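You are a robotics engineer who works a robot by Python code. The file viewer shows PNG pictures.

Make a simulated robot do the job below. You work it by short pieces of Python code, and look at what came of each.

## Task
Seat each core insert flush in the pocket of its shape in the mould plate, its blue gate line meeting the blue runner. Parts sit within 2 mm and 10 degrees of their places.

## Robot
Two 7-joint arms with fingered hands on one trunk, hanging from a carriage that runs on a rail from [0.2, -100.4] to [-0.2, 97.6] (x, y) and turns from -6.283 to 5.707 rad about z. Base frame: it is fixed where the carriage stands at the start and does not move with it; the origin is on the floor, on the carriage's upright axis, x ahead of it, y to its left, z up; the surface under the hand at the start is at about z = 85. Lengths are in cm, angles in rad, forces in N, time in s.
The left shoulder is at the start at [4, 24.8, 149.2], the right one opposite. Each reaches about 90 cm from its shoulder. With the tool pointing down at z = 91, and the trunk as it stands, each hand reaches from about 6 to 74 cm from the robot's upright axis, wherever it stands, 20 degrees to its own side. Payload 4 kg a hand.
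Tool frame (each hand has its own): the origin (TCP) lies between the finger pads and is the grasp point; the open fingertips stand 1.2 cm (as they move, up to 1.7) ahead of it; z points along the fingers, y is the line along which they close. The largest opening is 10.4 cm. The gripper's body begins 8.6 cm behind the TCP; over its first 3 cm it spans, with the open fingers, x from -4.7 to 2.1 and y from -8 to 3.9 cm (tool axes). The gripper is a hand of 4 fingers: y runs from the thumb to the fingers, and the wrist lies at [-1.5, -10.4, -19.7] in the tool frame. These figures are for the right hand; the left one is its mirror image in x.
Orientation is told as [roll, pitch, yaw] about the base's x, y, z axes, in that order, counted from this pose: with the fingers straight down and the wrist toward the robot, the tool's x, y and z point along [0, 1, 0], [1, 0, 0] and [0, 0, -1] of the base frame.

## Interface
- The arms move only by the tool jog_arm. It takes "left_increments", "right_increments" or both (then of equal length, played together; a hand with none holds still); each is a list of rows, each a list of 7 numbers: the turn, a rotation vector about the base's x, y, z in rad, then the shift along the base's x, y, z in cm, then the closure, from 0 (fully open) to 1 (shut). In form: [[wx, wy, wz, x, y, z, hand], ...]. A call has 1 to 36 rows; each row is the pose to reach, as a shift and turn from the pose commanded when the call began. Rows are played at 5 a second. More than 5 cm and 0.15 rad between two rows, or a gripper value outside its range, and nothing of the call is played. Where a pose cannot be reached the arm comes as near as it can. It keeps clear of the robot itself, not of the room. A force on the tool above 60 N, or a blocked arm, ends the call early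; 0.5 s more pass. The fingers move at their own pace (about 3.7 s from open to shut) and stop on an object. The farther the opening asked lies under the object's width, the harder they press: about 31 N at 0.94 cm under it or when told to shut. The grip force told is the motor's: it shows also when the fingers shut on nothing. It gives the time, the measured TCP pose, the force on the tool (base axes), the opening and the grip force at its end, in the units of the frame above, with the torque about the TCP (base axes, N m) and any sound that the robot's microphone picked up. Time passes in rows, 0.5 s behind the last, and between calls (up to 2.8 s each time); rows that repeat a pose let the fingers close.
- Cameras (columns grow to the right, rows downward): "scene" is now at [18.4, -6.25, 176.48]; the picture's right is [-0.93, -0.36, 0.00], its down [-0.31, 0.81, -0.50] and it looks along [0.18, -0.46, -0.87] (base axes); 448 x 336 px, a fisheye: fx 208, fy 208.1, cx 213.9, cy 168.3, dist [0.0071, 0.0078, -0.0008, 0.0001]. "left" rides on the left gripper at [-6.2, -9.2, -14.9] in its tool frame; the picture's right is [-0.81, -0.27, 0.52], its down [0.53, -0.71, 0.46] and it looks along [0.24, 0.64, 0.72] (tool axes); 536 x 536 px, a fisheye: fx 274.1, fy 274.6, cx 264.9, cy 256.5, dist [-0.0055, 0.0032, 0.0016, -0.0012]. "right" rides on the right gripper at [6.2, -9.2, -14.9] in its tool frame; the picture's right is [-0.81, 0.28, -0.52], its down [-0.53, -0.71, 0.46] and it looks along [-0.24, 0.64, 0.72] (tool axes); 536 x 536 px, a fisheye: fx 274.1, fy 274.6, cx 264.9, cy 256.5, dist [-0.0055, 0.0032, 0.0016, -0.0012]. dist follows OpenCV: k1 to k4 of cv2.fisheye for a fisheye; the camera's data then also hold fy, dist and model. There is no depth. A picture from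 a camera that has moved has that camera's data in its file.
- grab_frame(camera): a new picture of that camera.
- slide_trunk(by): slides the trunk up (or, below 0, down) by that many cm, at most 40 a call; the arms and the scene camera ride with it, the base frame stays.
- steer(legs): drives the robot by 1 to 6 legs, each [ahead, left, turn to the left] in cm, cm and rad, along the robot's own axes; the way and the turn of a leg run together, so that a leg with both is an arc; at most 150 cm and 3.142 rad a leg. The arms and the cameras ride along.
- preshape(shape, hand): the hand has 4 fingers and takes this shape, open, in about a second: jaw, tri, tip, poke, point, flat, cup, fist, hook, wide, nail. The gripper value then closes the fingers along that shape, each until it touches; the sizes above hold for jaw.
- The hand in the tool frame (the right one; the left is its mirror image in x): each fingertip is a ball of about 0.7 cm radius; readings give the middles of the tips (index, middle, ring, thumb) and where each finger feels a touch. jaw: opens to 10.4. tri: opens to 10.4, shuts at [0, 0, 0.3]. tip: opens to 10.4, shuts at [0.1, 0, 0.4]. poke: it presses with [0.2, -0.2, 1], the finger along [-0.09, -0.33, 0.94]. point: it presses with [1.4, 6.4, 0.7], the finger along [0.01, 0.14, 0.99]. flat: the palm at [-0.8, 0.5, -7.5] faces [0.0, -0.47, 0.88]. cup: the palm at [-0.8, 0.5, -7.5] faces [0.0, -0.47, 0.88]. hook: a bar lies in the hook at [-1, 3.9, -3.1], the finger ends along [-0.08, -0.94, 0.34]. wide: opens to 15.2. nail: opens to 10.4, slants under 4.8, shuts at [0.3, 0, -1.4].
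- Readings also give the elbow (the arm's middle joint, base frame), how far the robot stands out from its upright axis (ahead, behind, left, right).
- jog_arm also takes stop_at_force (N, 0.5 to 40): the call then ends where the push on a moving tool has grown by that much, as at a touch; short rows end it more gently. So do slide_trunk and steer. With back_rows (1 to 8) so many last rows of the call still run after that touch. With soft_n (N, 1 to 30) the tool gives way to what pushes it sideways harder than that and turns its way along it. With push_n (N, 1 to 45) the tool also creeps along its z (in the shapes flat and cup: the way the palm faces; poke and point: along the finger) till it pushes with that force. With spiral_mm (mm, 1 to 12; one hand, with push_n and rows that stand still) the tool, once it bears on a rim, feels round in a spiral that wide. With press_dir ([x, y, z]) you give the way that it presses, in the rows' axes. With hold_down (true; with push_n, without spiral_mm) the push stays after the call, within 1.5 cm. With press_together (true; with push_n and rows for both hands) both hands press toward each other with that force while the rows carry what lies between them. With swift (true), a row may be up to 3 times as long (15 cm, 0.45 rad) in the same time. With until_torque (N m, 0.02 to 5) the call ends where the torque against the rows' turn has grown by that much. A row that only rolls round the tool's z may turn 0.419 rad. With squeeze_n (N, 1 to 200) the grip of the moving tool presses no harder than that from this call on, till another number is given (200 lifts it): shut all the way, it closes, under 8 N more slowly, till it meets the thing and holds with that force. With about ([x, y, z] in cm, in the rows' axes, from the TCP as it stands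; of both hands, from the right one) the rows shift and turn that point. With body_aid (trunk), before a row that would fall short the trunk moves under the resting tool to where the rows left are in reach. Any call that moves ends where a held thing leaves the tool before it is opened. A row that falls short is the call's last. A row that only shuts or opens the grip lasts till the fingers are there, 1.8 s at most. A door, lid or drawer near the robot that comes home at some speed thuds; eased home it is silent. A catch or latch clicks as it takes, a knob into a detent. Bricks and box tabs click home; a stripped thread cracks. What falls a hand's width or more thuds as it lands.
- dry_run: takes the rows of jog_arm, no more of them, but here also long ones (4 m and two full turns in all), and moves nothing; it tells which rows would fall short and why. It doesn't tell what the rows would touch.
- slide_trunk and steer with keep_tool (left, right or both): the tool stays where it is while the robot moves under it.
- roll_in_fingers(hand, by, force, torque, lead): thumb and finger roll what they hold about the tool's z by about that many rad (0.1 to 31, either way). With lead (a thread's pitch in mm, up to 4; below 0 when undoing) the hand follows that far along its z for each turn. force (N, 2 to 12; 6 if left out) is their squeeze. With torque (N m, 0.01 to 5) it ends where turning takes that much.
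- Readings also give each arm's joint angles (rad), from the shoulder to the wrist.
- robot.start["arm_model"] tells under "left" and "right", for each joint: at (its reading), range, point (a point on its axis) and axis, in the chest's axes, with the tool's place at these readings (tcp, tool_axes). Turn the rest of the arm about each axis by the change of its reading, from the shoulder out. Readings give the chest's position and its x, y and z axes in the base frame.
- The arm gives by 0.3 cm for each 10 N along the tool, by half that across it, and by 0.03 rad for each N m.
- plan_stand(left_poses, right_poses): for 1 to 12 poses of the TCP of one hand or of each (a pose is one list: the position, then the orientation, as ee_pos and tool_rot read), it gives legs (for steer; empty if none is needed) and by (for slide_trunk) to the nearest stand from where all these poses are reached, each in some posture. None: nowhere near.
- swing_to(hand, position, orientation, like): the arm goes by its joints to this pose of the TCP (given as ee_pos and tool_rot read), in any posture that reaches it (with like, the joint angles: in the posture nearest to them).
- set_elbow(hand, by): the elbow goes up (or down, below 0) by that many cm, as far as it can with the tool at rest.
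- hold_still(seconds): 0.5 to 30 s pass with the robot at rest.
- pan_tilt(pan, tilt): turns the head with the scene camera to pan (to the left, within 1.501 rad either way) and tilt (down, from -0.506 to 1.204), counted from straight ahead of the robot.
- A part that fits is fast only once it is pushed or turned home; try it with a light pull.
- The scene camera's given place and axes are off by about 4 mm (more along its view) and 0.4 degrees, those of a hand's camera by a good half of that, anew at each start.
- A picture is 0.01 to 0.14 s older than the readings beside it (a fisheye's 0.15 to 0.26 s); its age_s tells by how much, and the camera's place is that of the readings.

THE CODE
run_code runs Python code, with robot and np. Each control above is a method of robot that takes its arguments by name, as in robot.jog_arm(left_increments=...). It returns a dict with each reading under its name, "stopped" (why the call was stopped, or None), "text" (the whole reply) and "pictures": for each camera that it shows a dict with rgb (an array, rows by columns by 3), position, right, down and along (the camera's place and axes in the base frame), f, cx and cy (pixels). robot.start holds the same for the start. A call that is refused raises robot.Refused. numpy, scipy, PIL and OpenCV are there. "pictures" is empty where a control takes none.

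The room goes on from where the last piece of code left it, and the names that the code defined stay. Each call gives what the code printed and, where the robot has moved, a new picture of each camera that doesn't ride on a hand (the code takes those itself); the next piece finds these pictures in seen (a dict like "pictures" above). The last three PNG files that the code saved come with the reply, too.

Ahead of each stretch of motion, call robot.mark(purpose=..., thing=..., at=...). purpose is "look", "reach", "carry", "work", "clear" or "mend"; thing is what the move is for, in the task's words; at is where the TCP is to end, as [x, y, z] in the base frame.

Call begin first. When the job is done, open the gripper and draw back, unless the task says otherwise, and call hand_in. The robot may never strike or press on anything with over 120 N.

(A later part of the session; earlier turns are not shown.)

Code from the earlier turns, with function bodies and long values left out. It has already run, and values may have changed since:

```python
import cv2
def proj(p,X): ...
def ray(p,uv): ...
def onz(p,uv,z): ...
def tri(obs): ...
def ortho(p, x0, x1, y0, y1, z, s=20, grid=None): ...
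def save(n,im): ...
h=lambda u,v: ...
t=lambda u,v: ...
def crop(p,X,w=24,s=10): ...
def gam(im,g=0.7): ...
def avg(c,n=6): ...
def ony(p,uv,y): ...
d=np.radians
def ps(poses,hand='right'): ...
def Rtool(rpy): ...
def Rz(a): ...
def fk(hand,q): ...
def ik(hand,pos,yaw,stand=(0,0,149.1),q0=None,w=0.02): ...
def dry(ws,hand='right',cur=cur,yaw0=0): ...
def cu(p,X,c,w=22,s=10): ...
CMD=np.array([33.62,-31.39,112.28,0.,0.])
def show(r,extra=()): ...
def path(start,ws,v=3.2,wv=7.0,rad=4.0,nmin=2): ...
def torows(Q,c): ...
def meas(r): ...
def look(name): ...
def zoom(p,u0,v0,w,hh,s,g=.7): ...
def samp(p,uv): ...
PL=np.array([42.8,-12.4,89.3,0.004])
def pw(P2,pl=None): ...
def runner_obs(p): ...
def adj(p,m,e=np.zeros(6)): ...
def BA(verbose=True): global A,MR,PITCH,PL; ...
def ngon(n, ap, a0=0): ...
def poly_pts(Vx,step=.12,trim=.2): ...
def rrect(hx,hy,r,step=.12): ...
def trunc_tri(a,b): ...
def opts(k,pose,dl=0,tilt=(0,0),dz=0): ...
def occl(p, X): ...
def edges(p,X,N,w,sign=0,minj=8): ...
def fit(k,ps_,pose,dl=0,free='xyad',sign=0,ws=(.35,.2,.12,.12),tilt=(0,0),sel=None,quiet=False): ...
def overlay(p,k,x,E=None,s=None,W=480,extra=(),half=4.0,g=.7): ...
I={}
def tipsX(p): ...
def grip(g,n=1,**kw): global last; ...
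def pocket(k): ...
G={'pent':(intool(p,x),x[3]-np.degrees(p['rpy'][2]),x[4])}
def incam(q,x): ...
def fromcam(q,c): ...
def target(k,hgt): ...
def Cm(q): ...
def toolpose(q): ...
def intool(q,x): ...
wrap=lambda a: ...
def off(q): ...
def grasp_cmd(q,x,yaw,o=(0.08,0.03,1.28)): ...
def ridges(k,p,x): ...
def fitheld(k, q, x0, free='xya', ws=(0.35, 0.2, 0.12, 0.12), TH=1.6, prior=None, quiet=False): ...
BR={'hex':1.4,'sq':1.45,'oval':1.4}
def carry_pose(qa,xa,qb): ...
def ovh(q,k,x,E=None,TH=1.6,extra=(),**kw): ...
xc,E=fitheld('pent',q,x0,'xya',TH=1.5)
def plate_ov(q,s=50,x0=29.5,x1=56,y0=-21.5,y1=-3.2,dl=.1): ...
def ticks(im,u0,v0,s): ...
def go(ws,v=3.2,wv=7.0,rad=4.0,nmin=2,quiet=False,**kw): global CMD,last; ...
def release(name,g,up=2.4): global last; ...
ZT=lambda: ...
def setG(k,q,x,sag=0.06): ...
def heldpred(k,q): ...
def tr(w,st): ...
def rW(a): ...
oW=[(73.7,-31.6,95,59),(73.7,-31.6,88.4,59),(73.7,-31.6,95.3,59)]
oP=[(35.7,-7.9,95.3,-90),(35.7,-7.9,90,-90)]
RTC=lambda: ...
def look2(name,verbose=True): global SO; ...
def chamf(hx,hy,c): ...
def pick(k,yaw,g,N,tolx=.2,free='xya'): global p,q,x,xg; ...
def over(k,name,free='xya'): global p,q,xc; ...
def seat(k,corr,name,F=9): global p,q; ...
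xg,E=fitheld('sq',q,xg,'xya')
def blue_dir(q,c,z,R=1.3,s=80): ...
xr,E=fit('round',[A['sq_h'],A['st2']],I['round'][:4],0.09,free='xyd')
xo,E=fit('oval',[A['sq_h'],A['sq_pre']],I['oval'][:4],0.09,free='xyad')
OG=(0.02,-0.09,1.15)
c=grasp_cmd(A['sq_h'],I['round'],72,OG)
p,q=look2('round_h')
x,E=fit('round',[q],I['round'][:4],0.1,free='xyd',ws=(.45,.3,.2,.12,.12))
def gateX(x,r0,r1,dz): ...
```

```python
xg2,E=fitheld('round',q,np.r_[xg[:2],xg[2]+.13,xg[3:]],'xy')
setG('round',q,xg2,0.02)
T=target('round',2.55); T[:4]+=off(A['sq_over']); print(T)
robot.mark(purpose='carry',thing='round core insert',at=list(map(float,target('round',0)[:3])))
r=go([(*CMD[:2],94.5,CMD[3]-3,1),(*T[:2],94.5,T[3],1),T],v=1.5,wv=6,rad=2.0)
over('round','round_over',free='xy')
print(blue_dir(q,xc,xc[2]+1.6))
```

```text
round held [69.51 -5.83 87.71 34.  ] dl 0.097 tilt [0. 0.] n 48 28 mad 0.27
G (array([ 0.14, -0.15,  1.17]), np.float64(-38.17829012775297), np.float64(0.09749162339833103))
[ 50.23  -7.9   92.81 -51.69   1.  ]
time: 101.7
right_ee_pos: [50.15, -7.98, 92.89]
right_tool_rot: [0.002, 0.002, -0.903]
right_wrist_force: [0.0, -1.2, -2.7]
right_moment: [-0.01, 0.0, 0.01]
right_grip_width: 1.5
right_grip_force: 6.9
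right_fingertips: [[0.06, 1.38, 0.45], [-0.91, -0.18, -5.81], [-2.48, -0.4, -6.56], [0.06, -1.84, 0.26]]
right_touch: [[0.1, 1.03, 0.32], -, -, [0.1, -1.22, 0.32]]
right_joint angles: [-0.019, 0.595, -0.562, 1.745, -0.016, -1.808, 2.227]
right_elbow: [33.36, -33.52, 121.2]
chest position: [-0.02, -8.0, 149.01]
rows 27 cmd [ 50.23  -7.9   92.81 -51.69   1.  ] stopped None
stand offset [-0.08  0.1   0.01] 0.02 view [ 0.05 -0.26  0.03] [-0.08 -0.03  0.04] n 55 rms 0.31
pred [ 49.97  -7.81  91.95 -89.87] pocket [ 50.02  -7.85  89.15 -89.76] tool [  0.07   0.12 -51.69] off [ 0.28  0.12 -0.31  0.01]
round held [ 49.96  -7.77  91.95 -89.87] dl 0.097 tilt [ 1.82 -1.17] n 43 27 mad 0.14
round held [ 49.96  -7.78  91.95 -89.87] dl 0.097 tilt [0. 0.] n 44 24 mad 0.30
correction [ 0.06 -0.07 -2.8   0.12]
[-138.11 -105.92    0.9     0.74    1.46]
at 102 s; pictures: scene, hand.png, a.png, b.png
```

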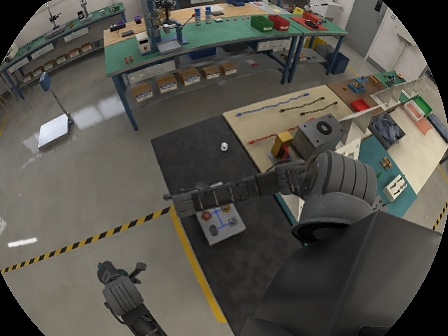

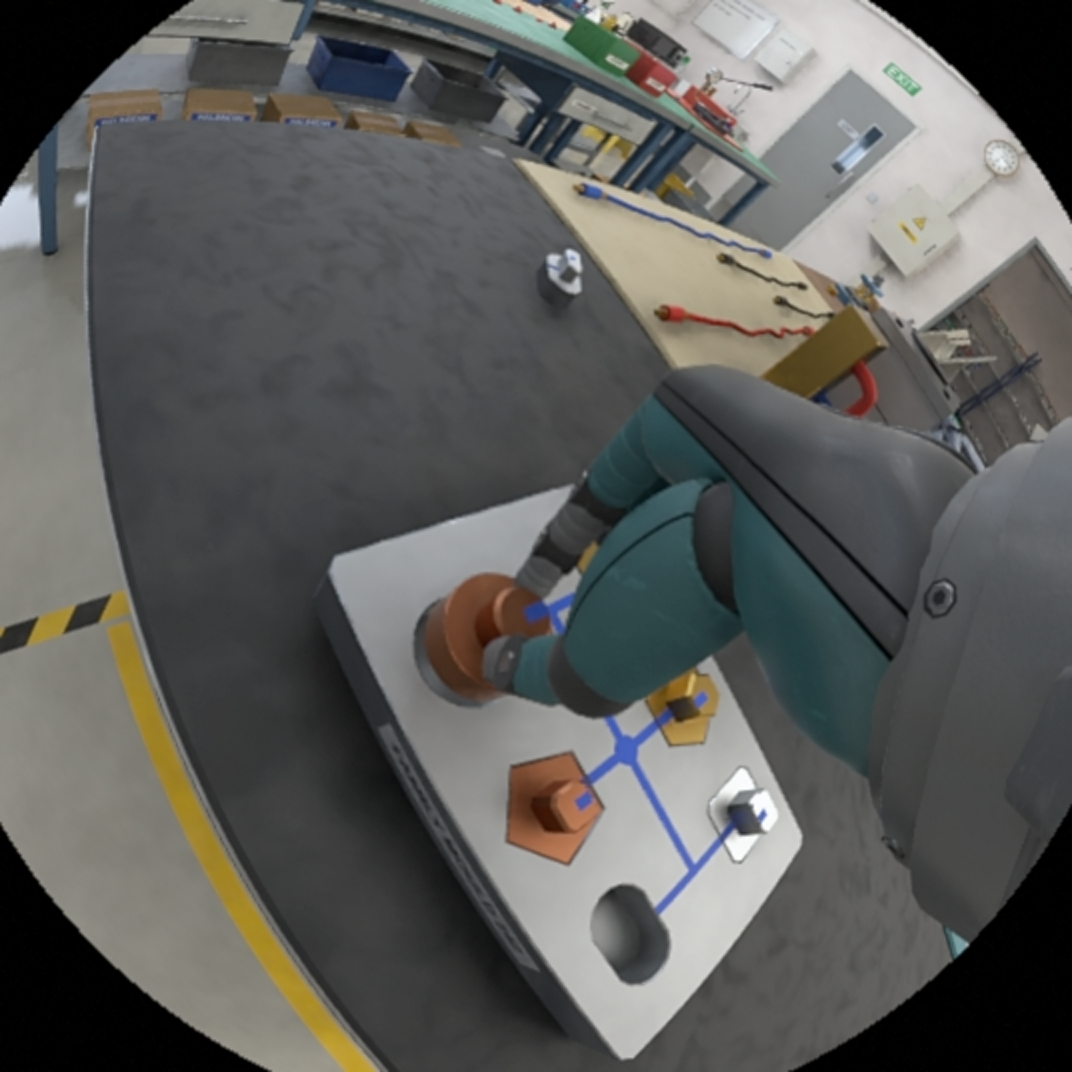

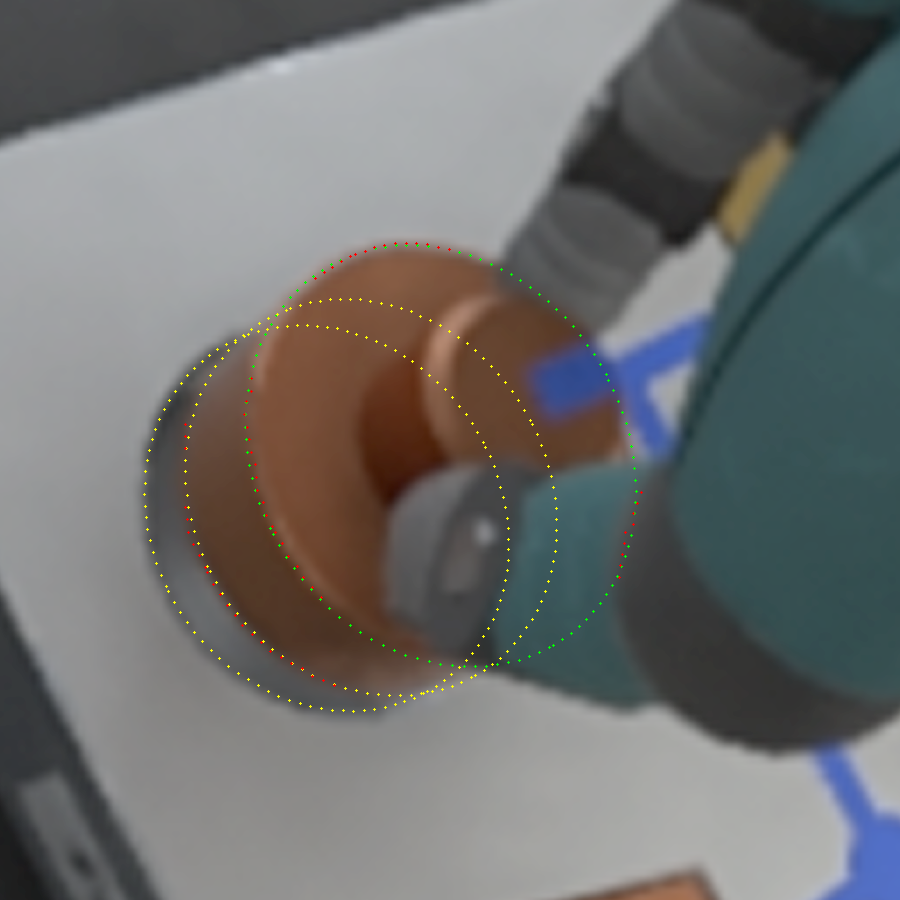

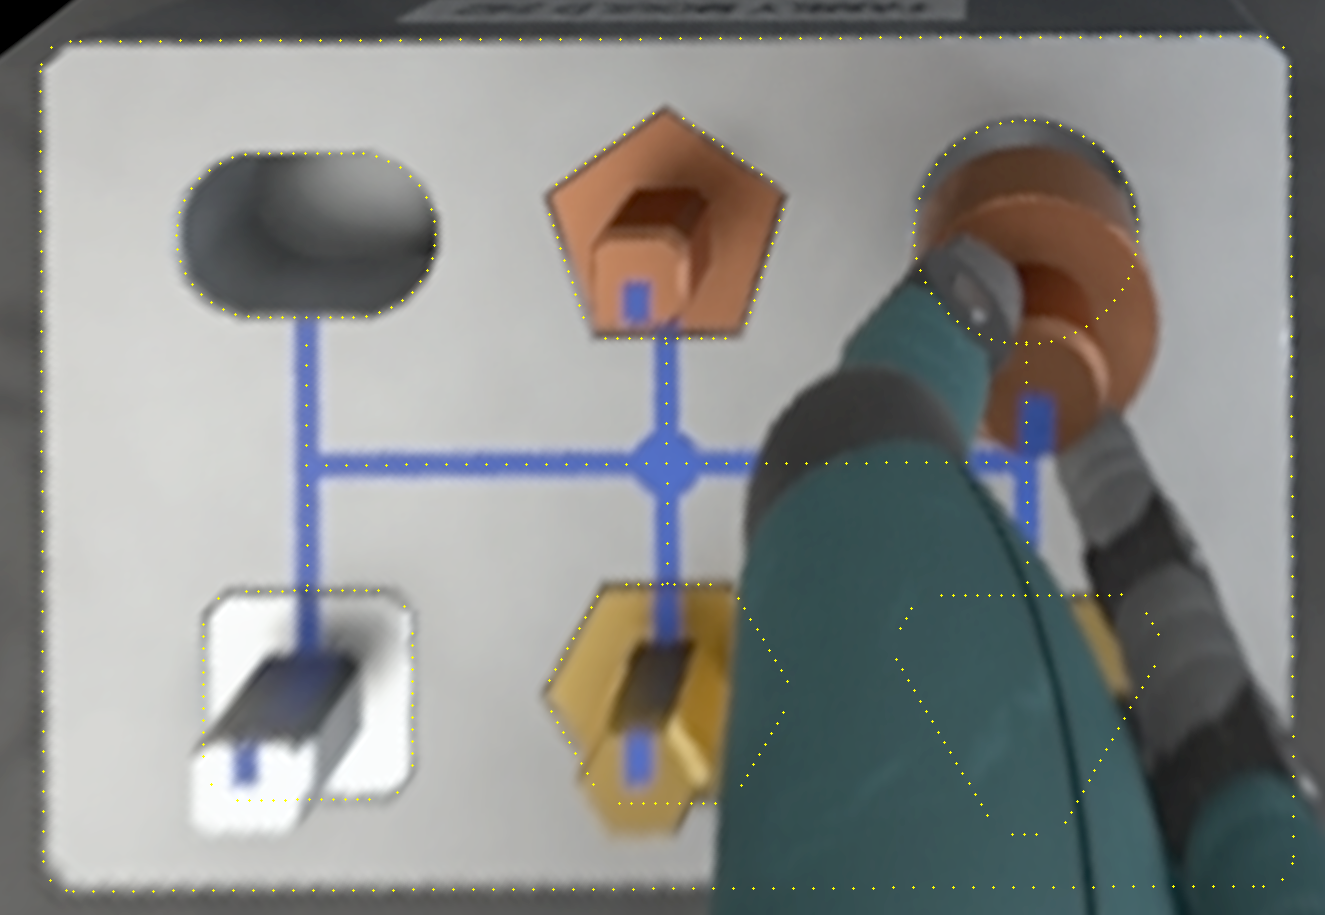

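```python
def rot_ortho(q,c,z,ang,R=1.6,s=200):
    u=(np.arange(int(2*R*s))+.5)/s-R; U,Vv=np.meshgrid(u,-u); a=d(ang)
    X=np.stack([c[0]+np.cos(a)*U-np.sin(a)*Vv,c[1]+np.sin(a)*U+np.cos(a)*Vv,np.full_like(U,z)],-1); uv=proj(q,X).astype(np.float32)
    im=cv2.remap(q['rgb'],uv[...,0],uv[...,1],cv2.INTER_CUBIC)
    b=im[...,2].astype(float)-im[...,0]; cs=[]
    for xx in np.arange(.25,.8,.05):
        j=int((xx+R)*s); m=abs(u)<.6; col=b[m,j]; w=np.clip((col-col.min())/(col.max()-col.min())-.3,0,.4); cs.append((xx,(w*-u[m]).sum()/w.sum()))
    cs=np.array(cs); print('slope deg %.1f'%np.degrees(np.polyfit(*cs.T,1)[0]),'offset %.3f'%cs[:,1].mean())
    im=gam(im).copy()
    for yy in (-.25,.25): im[int((R+yy)*s),::6]=(255,255,0)
    cv2.circle(im,(int(R*s),int(R*s)),int(1.1*s),(255,255,0),1)
    return im
save('a.png',np.hstack([rot_ortho(A['round_grip'],xg2,xg2[2]+1.6,34),rot_ortho(q,xc,xc[2]+1.6,pocket('round')[3])]))
```

```text
slope deg 0.5 offset -0.060
slope deg -1.3 offset 0.015
at 102 s; pictures: a.png
```

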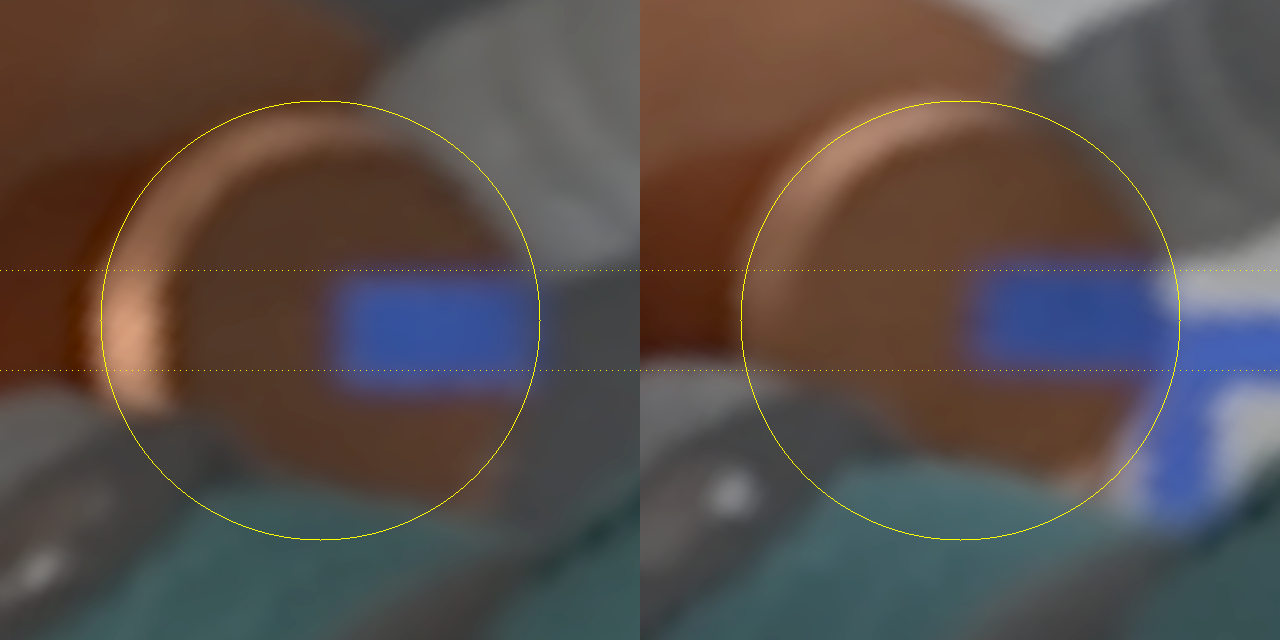

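```python
seat('round',(.05,-.05,0.5),'round_in',F=8)
xs,E=fitheld('round',q,np.r_[pocket('round'),.09,0,0],'xy',TH=.001)
save('b.png',rot_ortho(q,pocket('round'),PL[2]+1.6,pocket('round')[3],R=2.4))
```

```text
seat z 90.0116171083779
time: 105.3
right_ee_pos: [50.17, -8.06, 90.25]
right_tool_rot: [0.0, 0.002, -0.892]
right_wrist_force: [-0.8, -0.1, -0.6]
right_moment: [-0.01, -0.04, 0.03]
right_grip_width: 1.51
right_grip_force: 7.6
right_fingertips: [[0.06, 1.38, 0.45], [-0.91, -0.18, -5.81], [-2.48, -0.4, -6.56], [-0.06, -1.74, 0.3]]
right_touch: [[0.13, 0.87, 0.39], -, -, [0.1, -1.23, 0.31]]
right_joint angles: [-0.012, 0.564, -0.579, 1.656, -0.042, -1.738, 2.231]
right_elbow: [32.95, -32.93, 120.67]
chest position: [-0.02, -8.0, 149.01]
rows 15 cmd [ 50.28  -7.95  90.25 -51.19   1.  ] stopped stopped in row 15 (right hand): the force on the tool changed by as much as was asked; the commanded pose now lies on the row's line, as far along as the tool got
stand offset [-0.07  0.07 -0.02] 0.02 view [ 0.06 -0.19 -0.15] [-0.02 -0.12  0.04] n 56 rms 0.35
pred [ 50.03  -7.75  89.12 -89.21] pocket [ 50.02  -7.85  89.15 -89.76] pocket in tool [ 0.07 -0.09  1.13]
round held [ 50.06  -7.72  89.15 -89.76] dl 0.090 tilt [0. 0.] n 45 25 mad 0.11
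slope deg 0.8 offset -0.008
at 105 s; pictures: scene, hand.png, a.png, b.png
```

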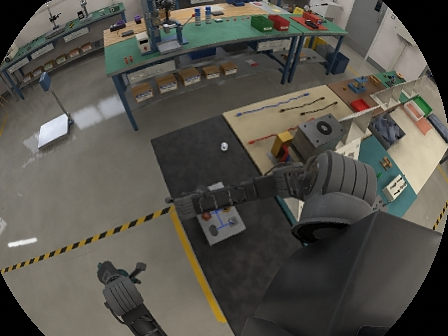

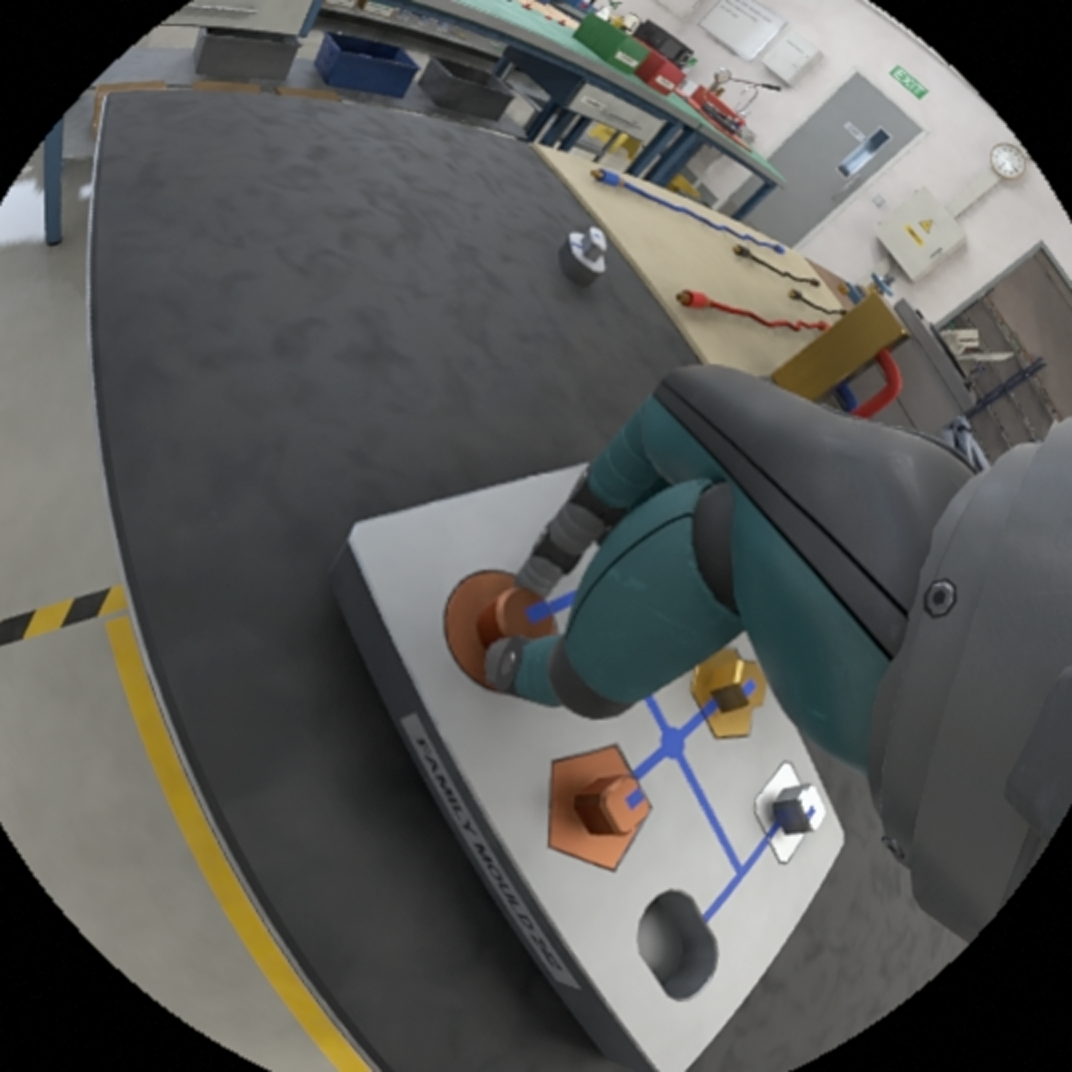

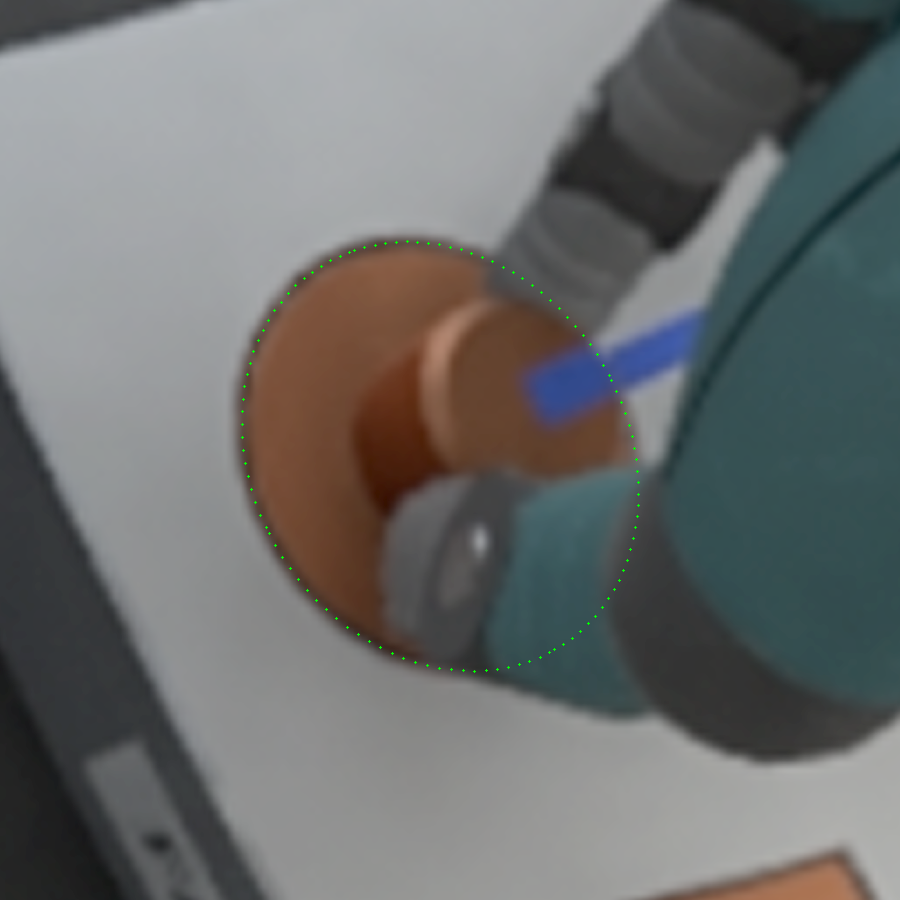

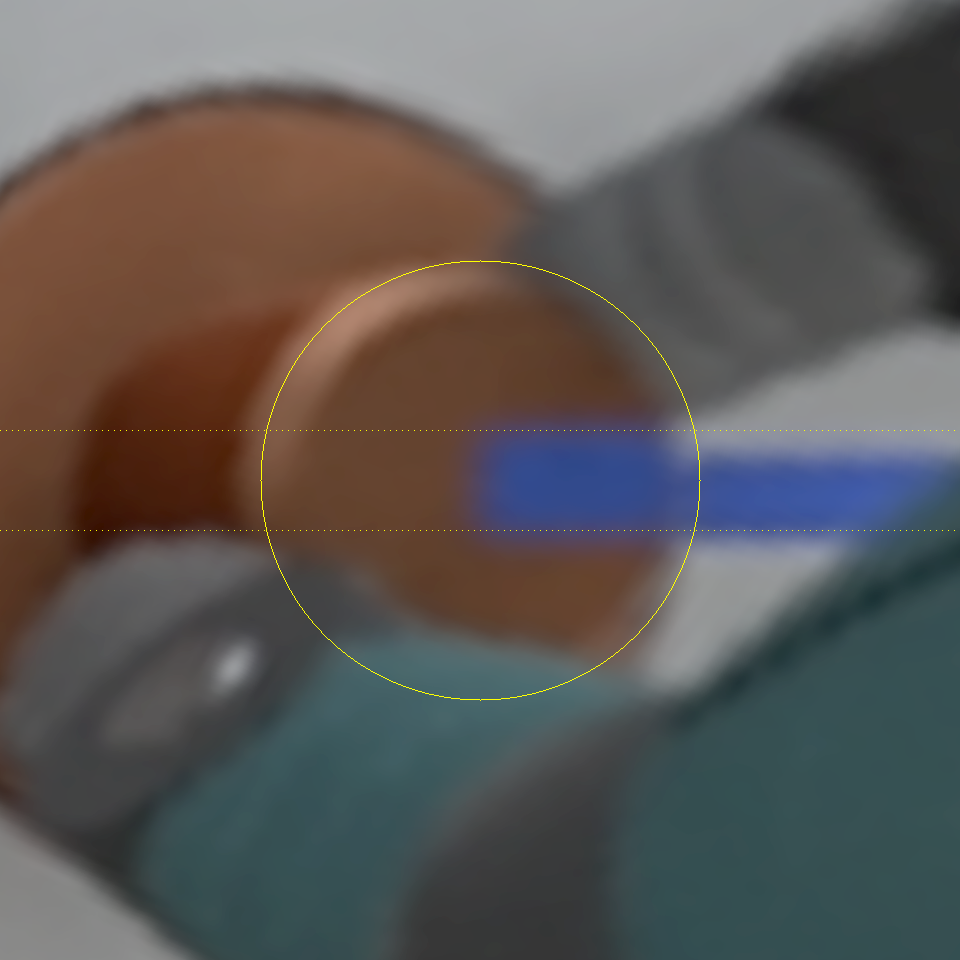

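```python
yb,_=tri([(A['pent_hover'],h(696,172)),(A['round_over'],h(852,307))]); print('yellow block corner',yb,_)
assert yb[1]<-48 and yb[2]<102
I['oval']=xo
OG=(0.04,-0.08,1.15)
c=grasp_cmd(A['sq_h'],xo,59,OG); print(c)
tx=dry([(*CMD[:2],94.7,CMD[3]),(*c[:2],94.7,c[3]),(*c[:2],88.3,c[3]),(*c[:2],95,c[3])],cur=CMD[:3],yaw0=CMD[3]); print(tx); assert tx.startswith('every')
release('round core insert',0.64)
robot.mark(purpose='reach',thing='oval core insert',at=[73.75,-31.6,88.7])
r=go([(*CMD[:2],94.7,CMD[3],.64),(*c[:2],94.7,c[3],.64),(*c[:2],91.3,c[3],.64)],rad=2.3,v=2.5)
p,q=look2('oval_h')
x,E=fit('oval',[q],I['oval'][:4],0.09,free='xyad',ws=(.45,.3,.2,.12,.12)); print(intool(q,x),off(q),toolpose(q)[2])
save('a.png',overlay(q,'oval',x,E[0],W=800,extra=[tipsX(p),opts(rrect(.65,1.4,.3),x[:4],dz=1.5)[0]],half=4.5,g=1))
```

```text
yellow block corner [ 61.04 -53.44 100.93] [array([-0.1,  0.1]), array([ 0.1, -0.1])]
[ 74.14 -31.46  88.54  59.19]
every row is in reach
right fingertips at the last pose, as now bent (base frame): [[74.7, -30.2, 94.5], [74.8, -32.1, 100.8], [76.0, -33.1, 101.4], [73.2, -33.0, 94.6]]
released 3.58 None [[-0.04, 2.63, 0.53], [-0.98, -0.39, -4.8], [-2.5, -0.63, -5.55], [-0.03, -2.69, 0.39]] None
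time: 111.3
right_ee_pos: [74.09, -31.49, 91.12]
right_tool_rot: [0.006, 0.004, 1.032]
right_wrist_force: [-0.4, 0.4, 0.3]
right_moment: [-0.01, 0.01, -0.01]
right_grip_width: 3.58
right_grip_force: 0.0
right_fingertips: [[-0.04, 2.63, 0.53], [-0.93, -0.48, -4.73], [-2.5, -0.63, -5.55], [-0.03, -2.69, 0.39]]
right_joint angles: [0.337, 1.18, -1.182, 0.724, -0.161, 0.635, 1.36]
right_elbow: [44.49, -39.66, 135.26]
chest position: [0.01, -7.96, 149.18]
rows 21 cmd [ 74.14 -31.46  91.3   59.19   0.64] stopped None
stand offset [-0.07  0.07 -0.02] 0.02 view [0. 0. 0.] [0. 0. 0.] n 8 rms 0.35
oval pose [ 73.75 -31.77  87.58  59.76] dl 0.082 tilt [0. 0.] n 79 mad 0.13
[ 0.02 -0.16  3.72] [ 0.28  0.17 -0.01 -0.01] [ 0.15  0.16 59.2 ]
at 111 s; pictures: scene, hand.png, a.png
```

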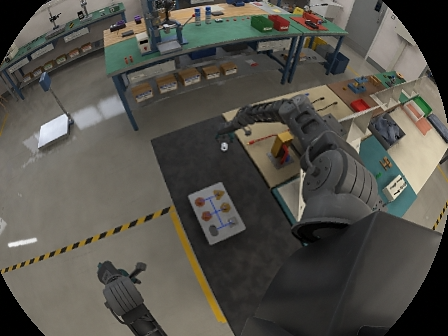

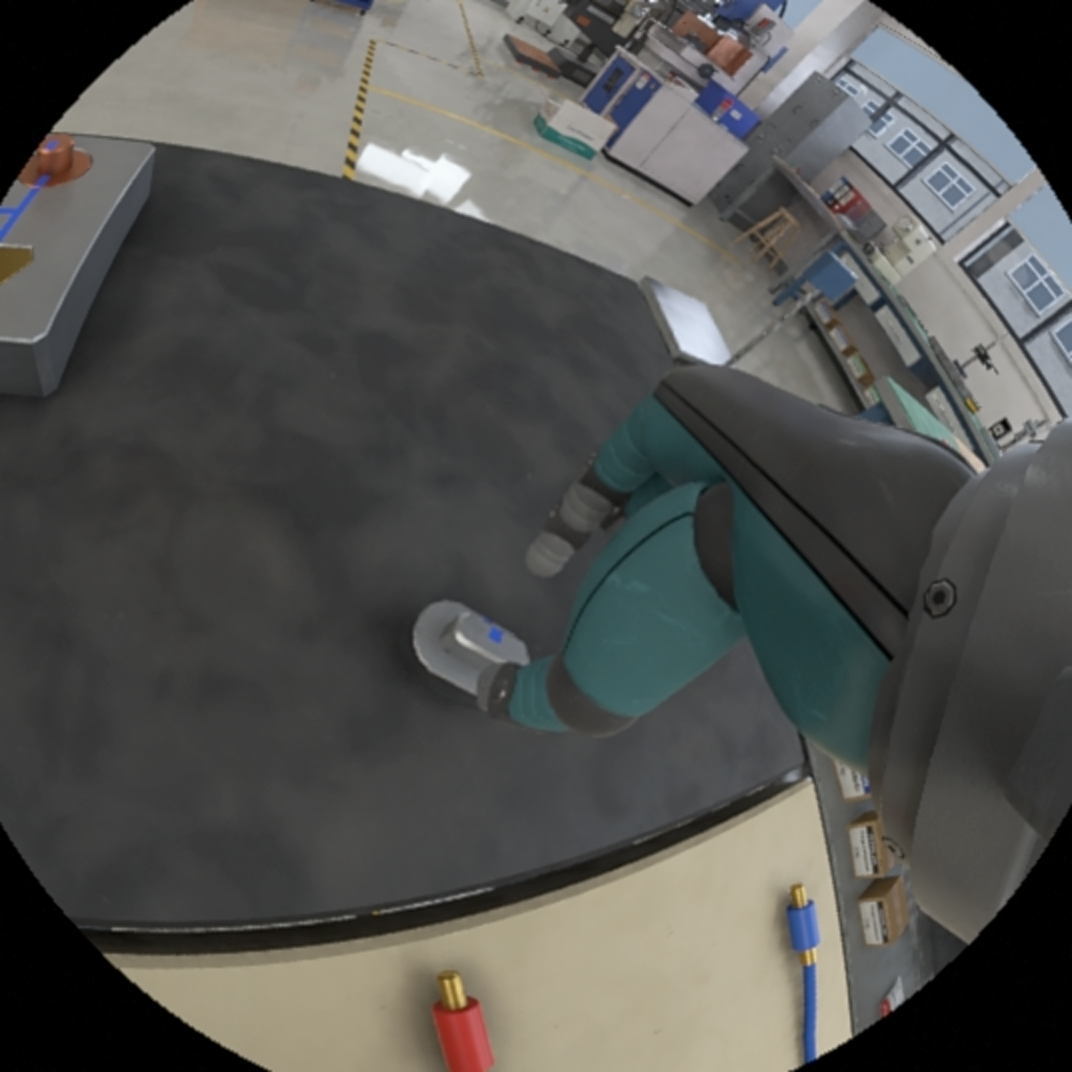

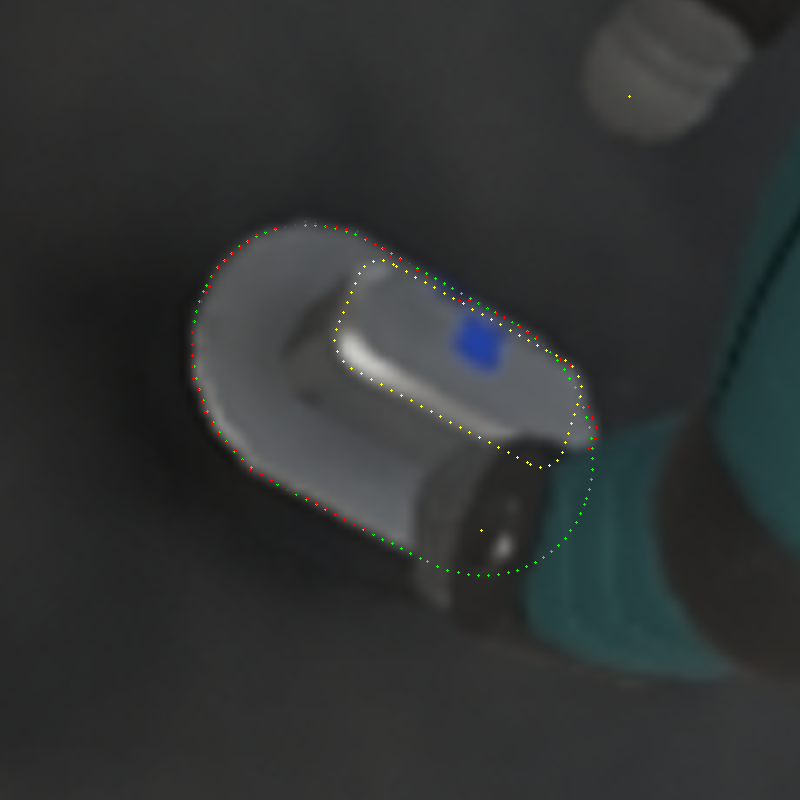

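```python
I['oval']=x; BR['oval']=1.3
pick('oval',59.5,0.75,8)
xg,E=fitheld('oval',q,xg,'xya')
setG('oval',q,xg,0.02)
T=target('oval',2.45); T[:4]+=off(A['round_in']); print(T)
for ws in ([(*CMD[:2],95.3,CMD[3]-3,1),(*T[:2],95.3,T[3],1),T],[(CMD[0]-1,CMD[1],95.3,CMD[3]-3,1),(*T[:2],95.3,T[3]+8,1),T]):
    Q=path(CMD,ws,2.0,6.5,2.0); print(len(Q))
    Q2=np.vstack([Q,T-[0,0,1.5,0,0],T-[0,0,3,0,0],T-[0,0,3,4,0]])
    print(robot.dry_run(right_increments=torows(Q2,CMD))['text'])
```

```text
[ 74.1  -31.55  88.73  59.49]
rows 5 cmd [ 74.1  -31.55  88.73  59.49   0.75] stopped None
[0.6, -0.5, -0.9] [[0.06, 2.02, 0.38], [-0.93, -0.48, -4.73], [-2.5, -0.63, -5.55], [0.02, -2.05, 0.33]]
stand offset [-0.07  0.07 -0.02] 0.02 view [0. 0. 0.] [0. 0. 0.] n 0 rms 0.35
oval pose [ 73.95 -31.7   87.58  62.39] dl 0.082 tilt [0. 0.] n 67 mad 0.21
[ 0.07 -0.03  1.26]
time: 114.3
right_ee_pos: [73.98, -31.58, 88.61]
right_tool_rot: [0.004, 0.001, 1.04]
right_wrist_force: [-0.4, -0.3, -0.2]
right_mean force: [-0.02, 0.02, 0.07]
right_moment: [0.0, -0.01, -0.04]
right_grip_width: 1.07
right_grip_force: 8.0
right_shape: tip
right_fingertips: [[0.18, 1.13, 0.38], [-0.81, -0.35, -5.06], [-2.57, -0.74, -5.88], [-0.03, -1.23, 0.29]]
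right_touch: [[0.12, 0.75, 0.4], -, -, [-0.06, -0.57, 0.36]]
right_joint angles: [0.372, 1.045, -1.178, 0.504, -0.178, 0.726, 1.312]
right_elbow: [44.34, -36.52, 132.24]
right joints allow a turn about the tool's z of: [2.793, 0.0]
robot x, y, heading: [-0.13, -8.35, 0.773]
chest position: [0.01, -7.96, 149.18]
stand offset [-0.07  0.07 -0.02] 0.02 view [0. 0. 0.] [0. 0. 0.] n 0 rms 0.35
oval pose [ 73.95 -31.58  87.58  66.06] dl 0.082 tilt [0. 0.] n 50 mad 0.15
[0.11 0.12 1.22]
oval held [ 73.88 -31.71  87.58  57.28] dl 0.082 tilt [0. 0.] n 40 8 mad 0.14
G (array([ 0.1 , -0.03,  1.24]), np.float64(-2.304233041383725), np.float64(0.08219509883010734))
[ 35.78  -7.93  92.81 -87.61   1.  ]
30
every row is in reach
right fingertips at the last pose, as now bent (base frame): [[35.8, -9.0, 89.3], [34.8, -7.5, 94.8], [33.2, -7.2, 95.7], [35.8, -6.7, 89.4]]
29
every row is in reach
right fingertips at the last pose, as now bent (base frame): [[35.8, -9.0, 89.3], [34.8, -7.5, 94.8], [33.2, -7.2, 95.7], [35.8, -6.7, 89.4]]
at 114 s; pictures: scene, hand.png, a.png
```

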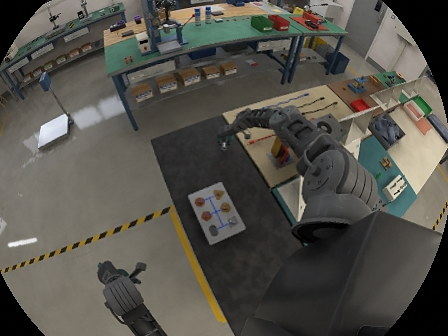

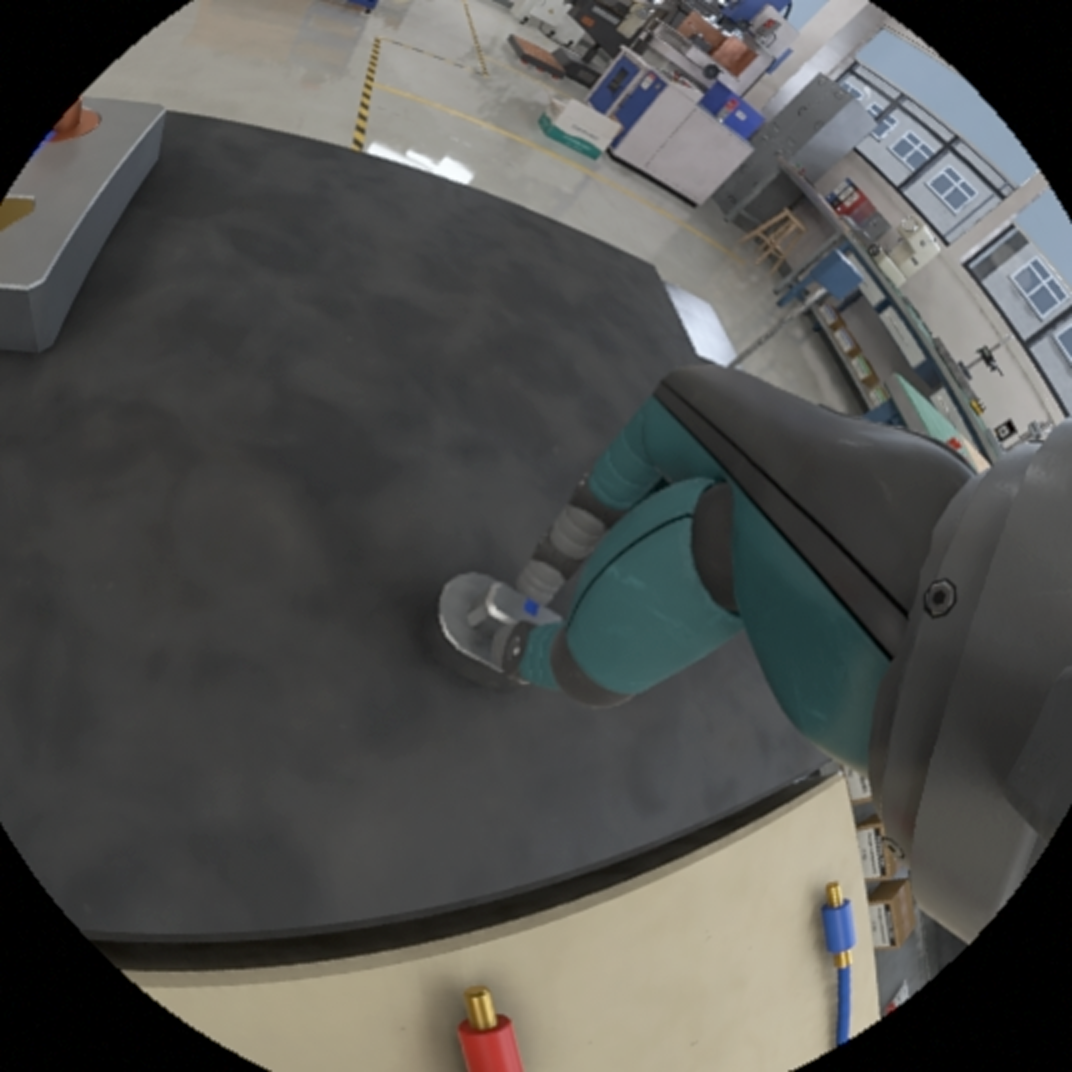

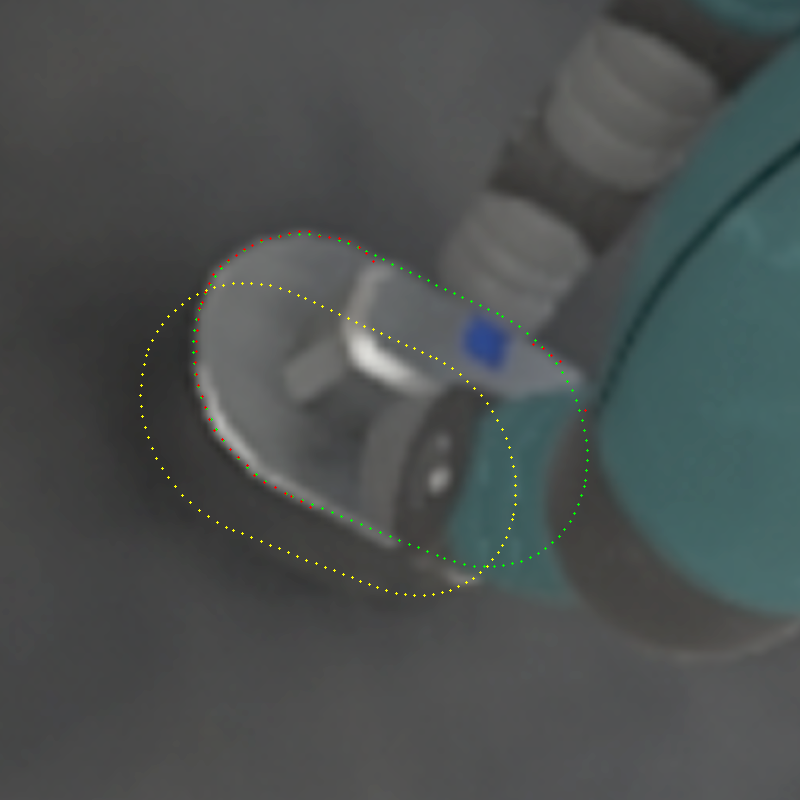

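```python
G['oval']=(np.array([.1,-.04,1.2]),0.3,0.082)
T=target('oval',2.45); T[:4]+=off(A['round_in']); print(T)
robot.mark(purpose='carry',thing='oval core insert',at=list(map(float,target('oval',0)[:3])))
r=go([(CMD[0]-1,CMD[1],95.3,CMD[3]-3,1),(*T[:2],95.3,T[3]+6,1),T],v=1.9,wv=6.2,rad=2.0)
over('oval','oval_over')
```

```text
[ 35.78  -7.94  92.77 -90.21   1.  ]
time: 121.2
right_ee_pos: [35.65, -7.97, 92.59]
right_tool_rot: [0.002, 0.0, -1.574]
right_wrist_force: [-0.3, -0.4, -1.6]
right_moment: [0.03, 0.01, -0.01]
right_grip_width: 1.05
right_grip_force: 8.1
right_fingertips: [[0.18, 1.13, 0.38], [-0.8, -0.28, -5.9], [-2.5, -0.42, -6.56], [0.2, -1.2, 0.29]]
right_touch: [[0.17, 0.64, 0.44], -, -, [0.22, -0.75, 0.33]]
right_joint angles: [-0.304, -0.101, -0.155, 1.799, -0.569, -2.009, 2.389]
right_elbow: [12.5, -24.99, 117.4]
chest position: [0.01, -7.96, 149.17]
rows 31 cmd [ 35.78  -7.94  92.77 -90.21   1.  ] stopped None
stand offset [-0.07  0.05  0.  ] 0.01 view [ 0.01 -0.08  0.07] [-0.06 -0.04 -0.02] n 81 rms 0.33
pred [ 35.56  -7.9   91.56 -89.93] pocket [ 35.62  -7.91  89.15 -89.76] tool [  0.11  -0.06 -90.23] off [0.33 0.01 0.   0.01]
oval held [ 35.66  -7.86  91.56 -86.19] dl 0.082 tilt [ 1.63 -9.84] n 36 29 mad 0.23
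oval held [ 35.66  -7.84  91.56 -95.13] dl 0.082 tilt [0. 0.] n 37 21 mad 0.43
correction [-0.04 -0.06 -2.41  5.37]
at 121 s; pictures: scene, hand.png, a.png, b.png
```

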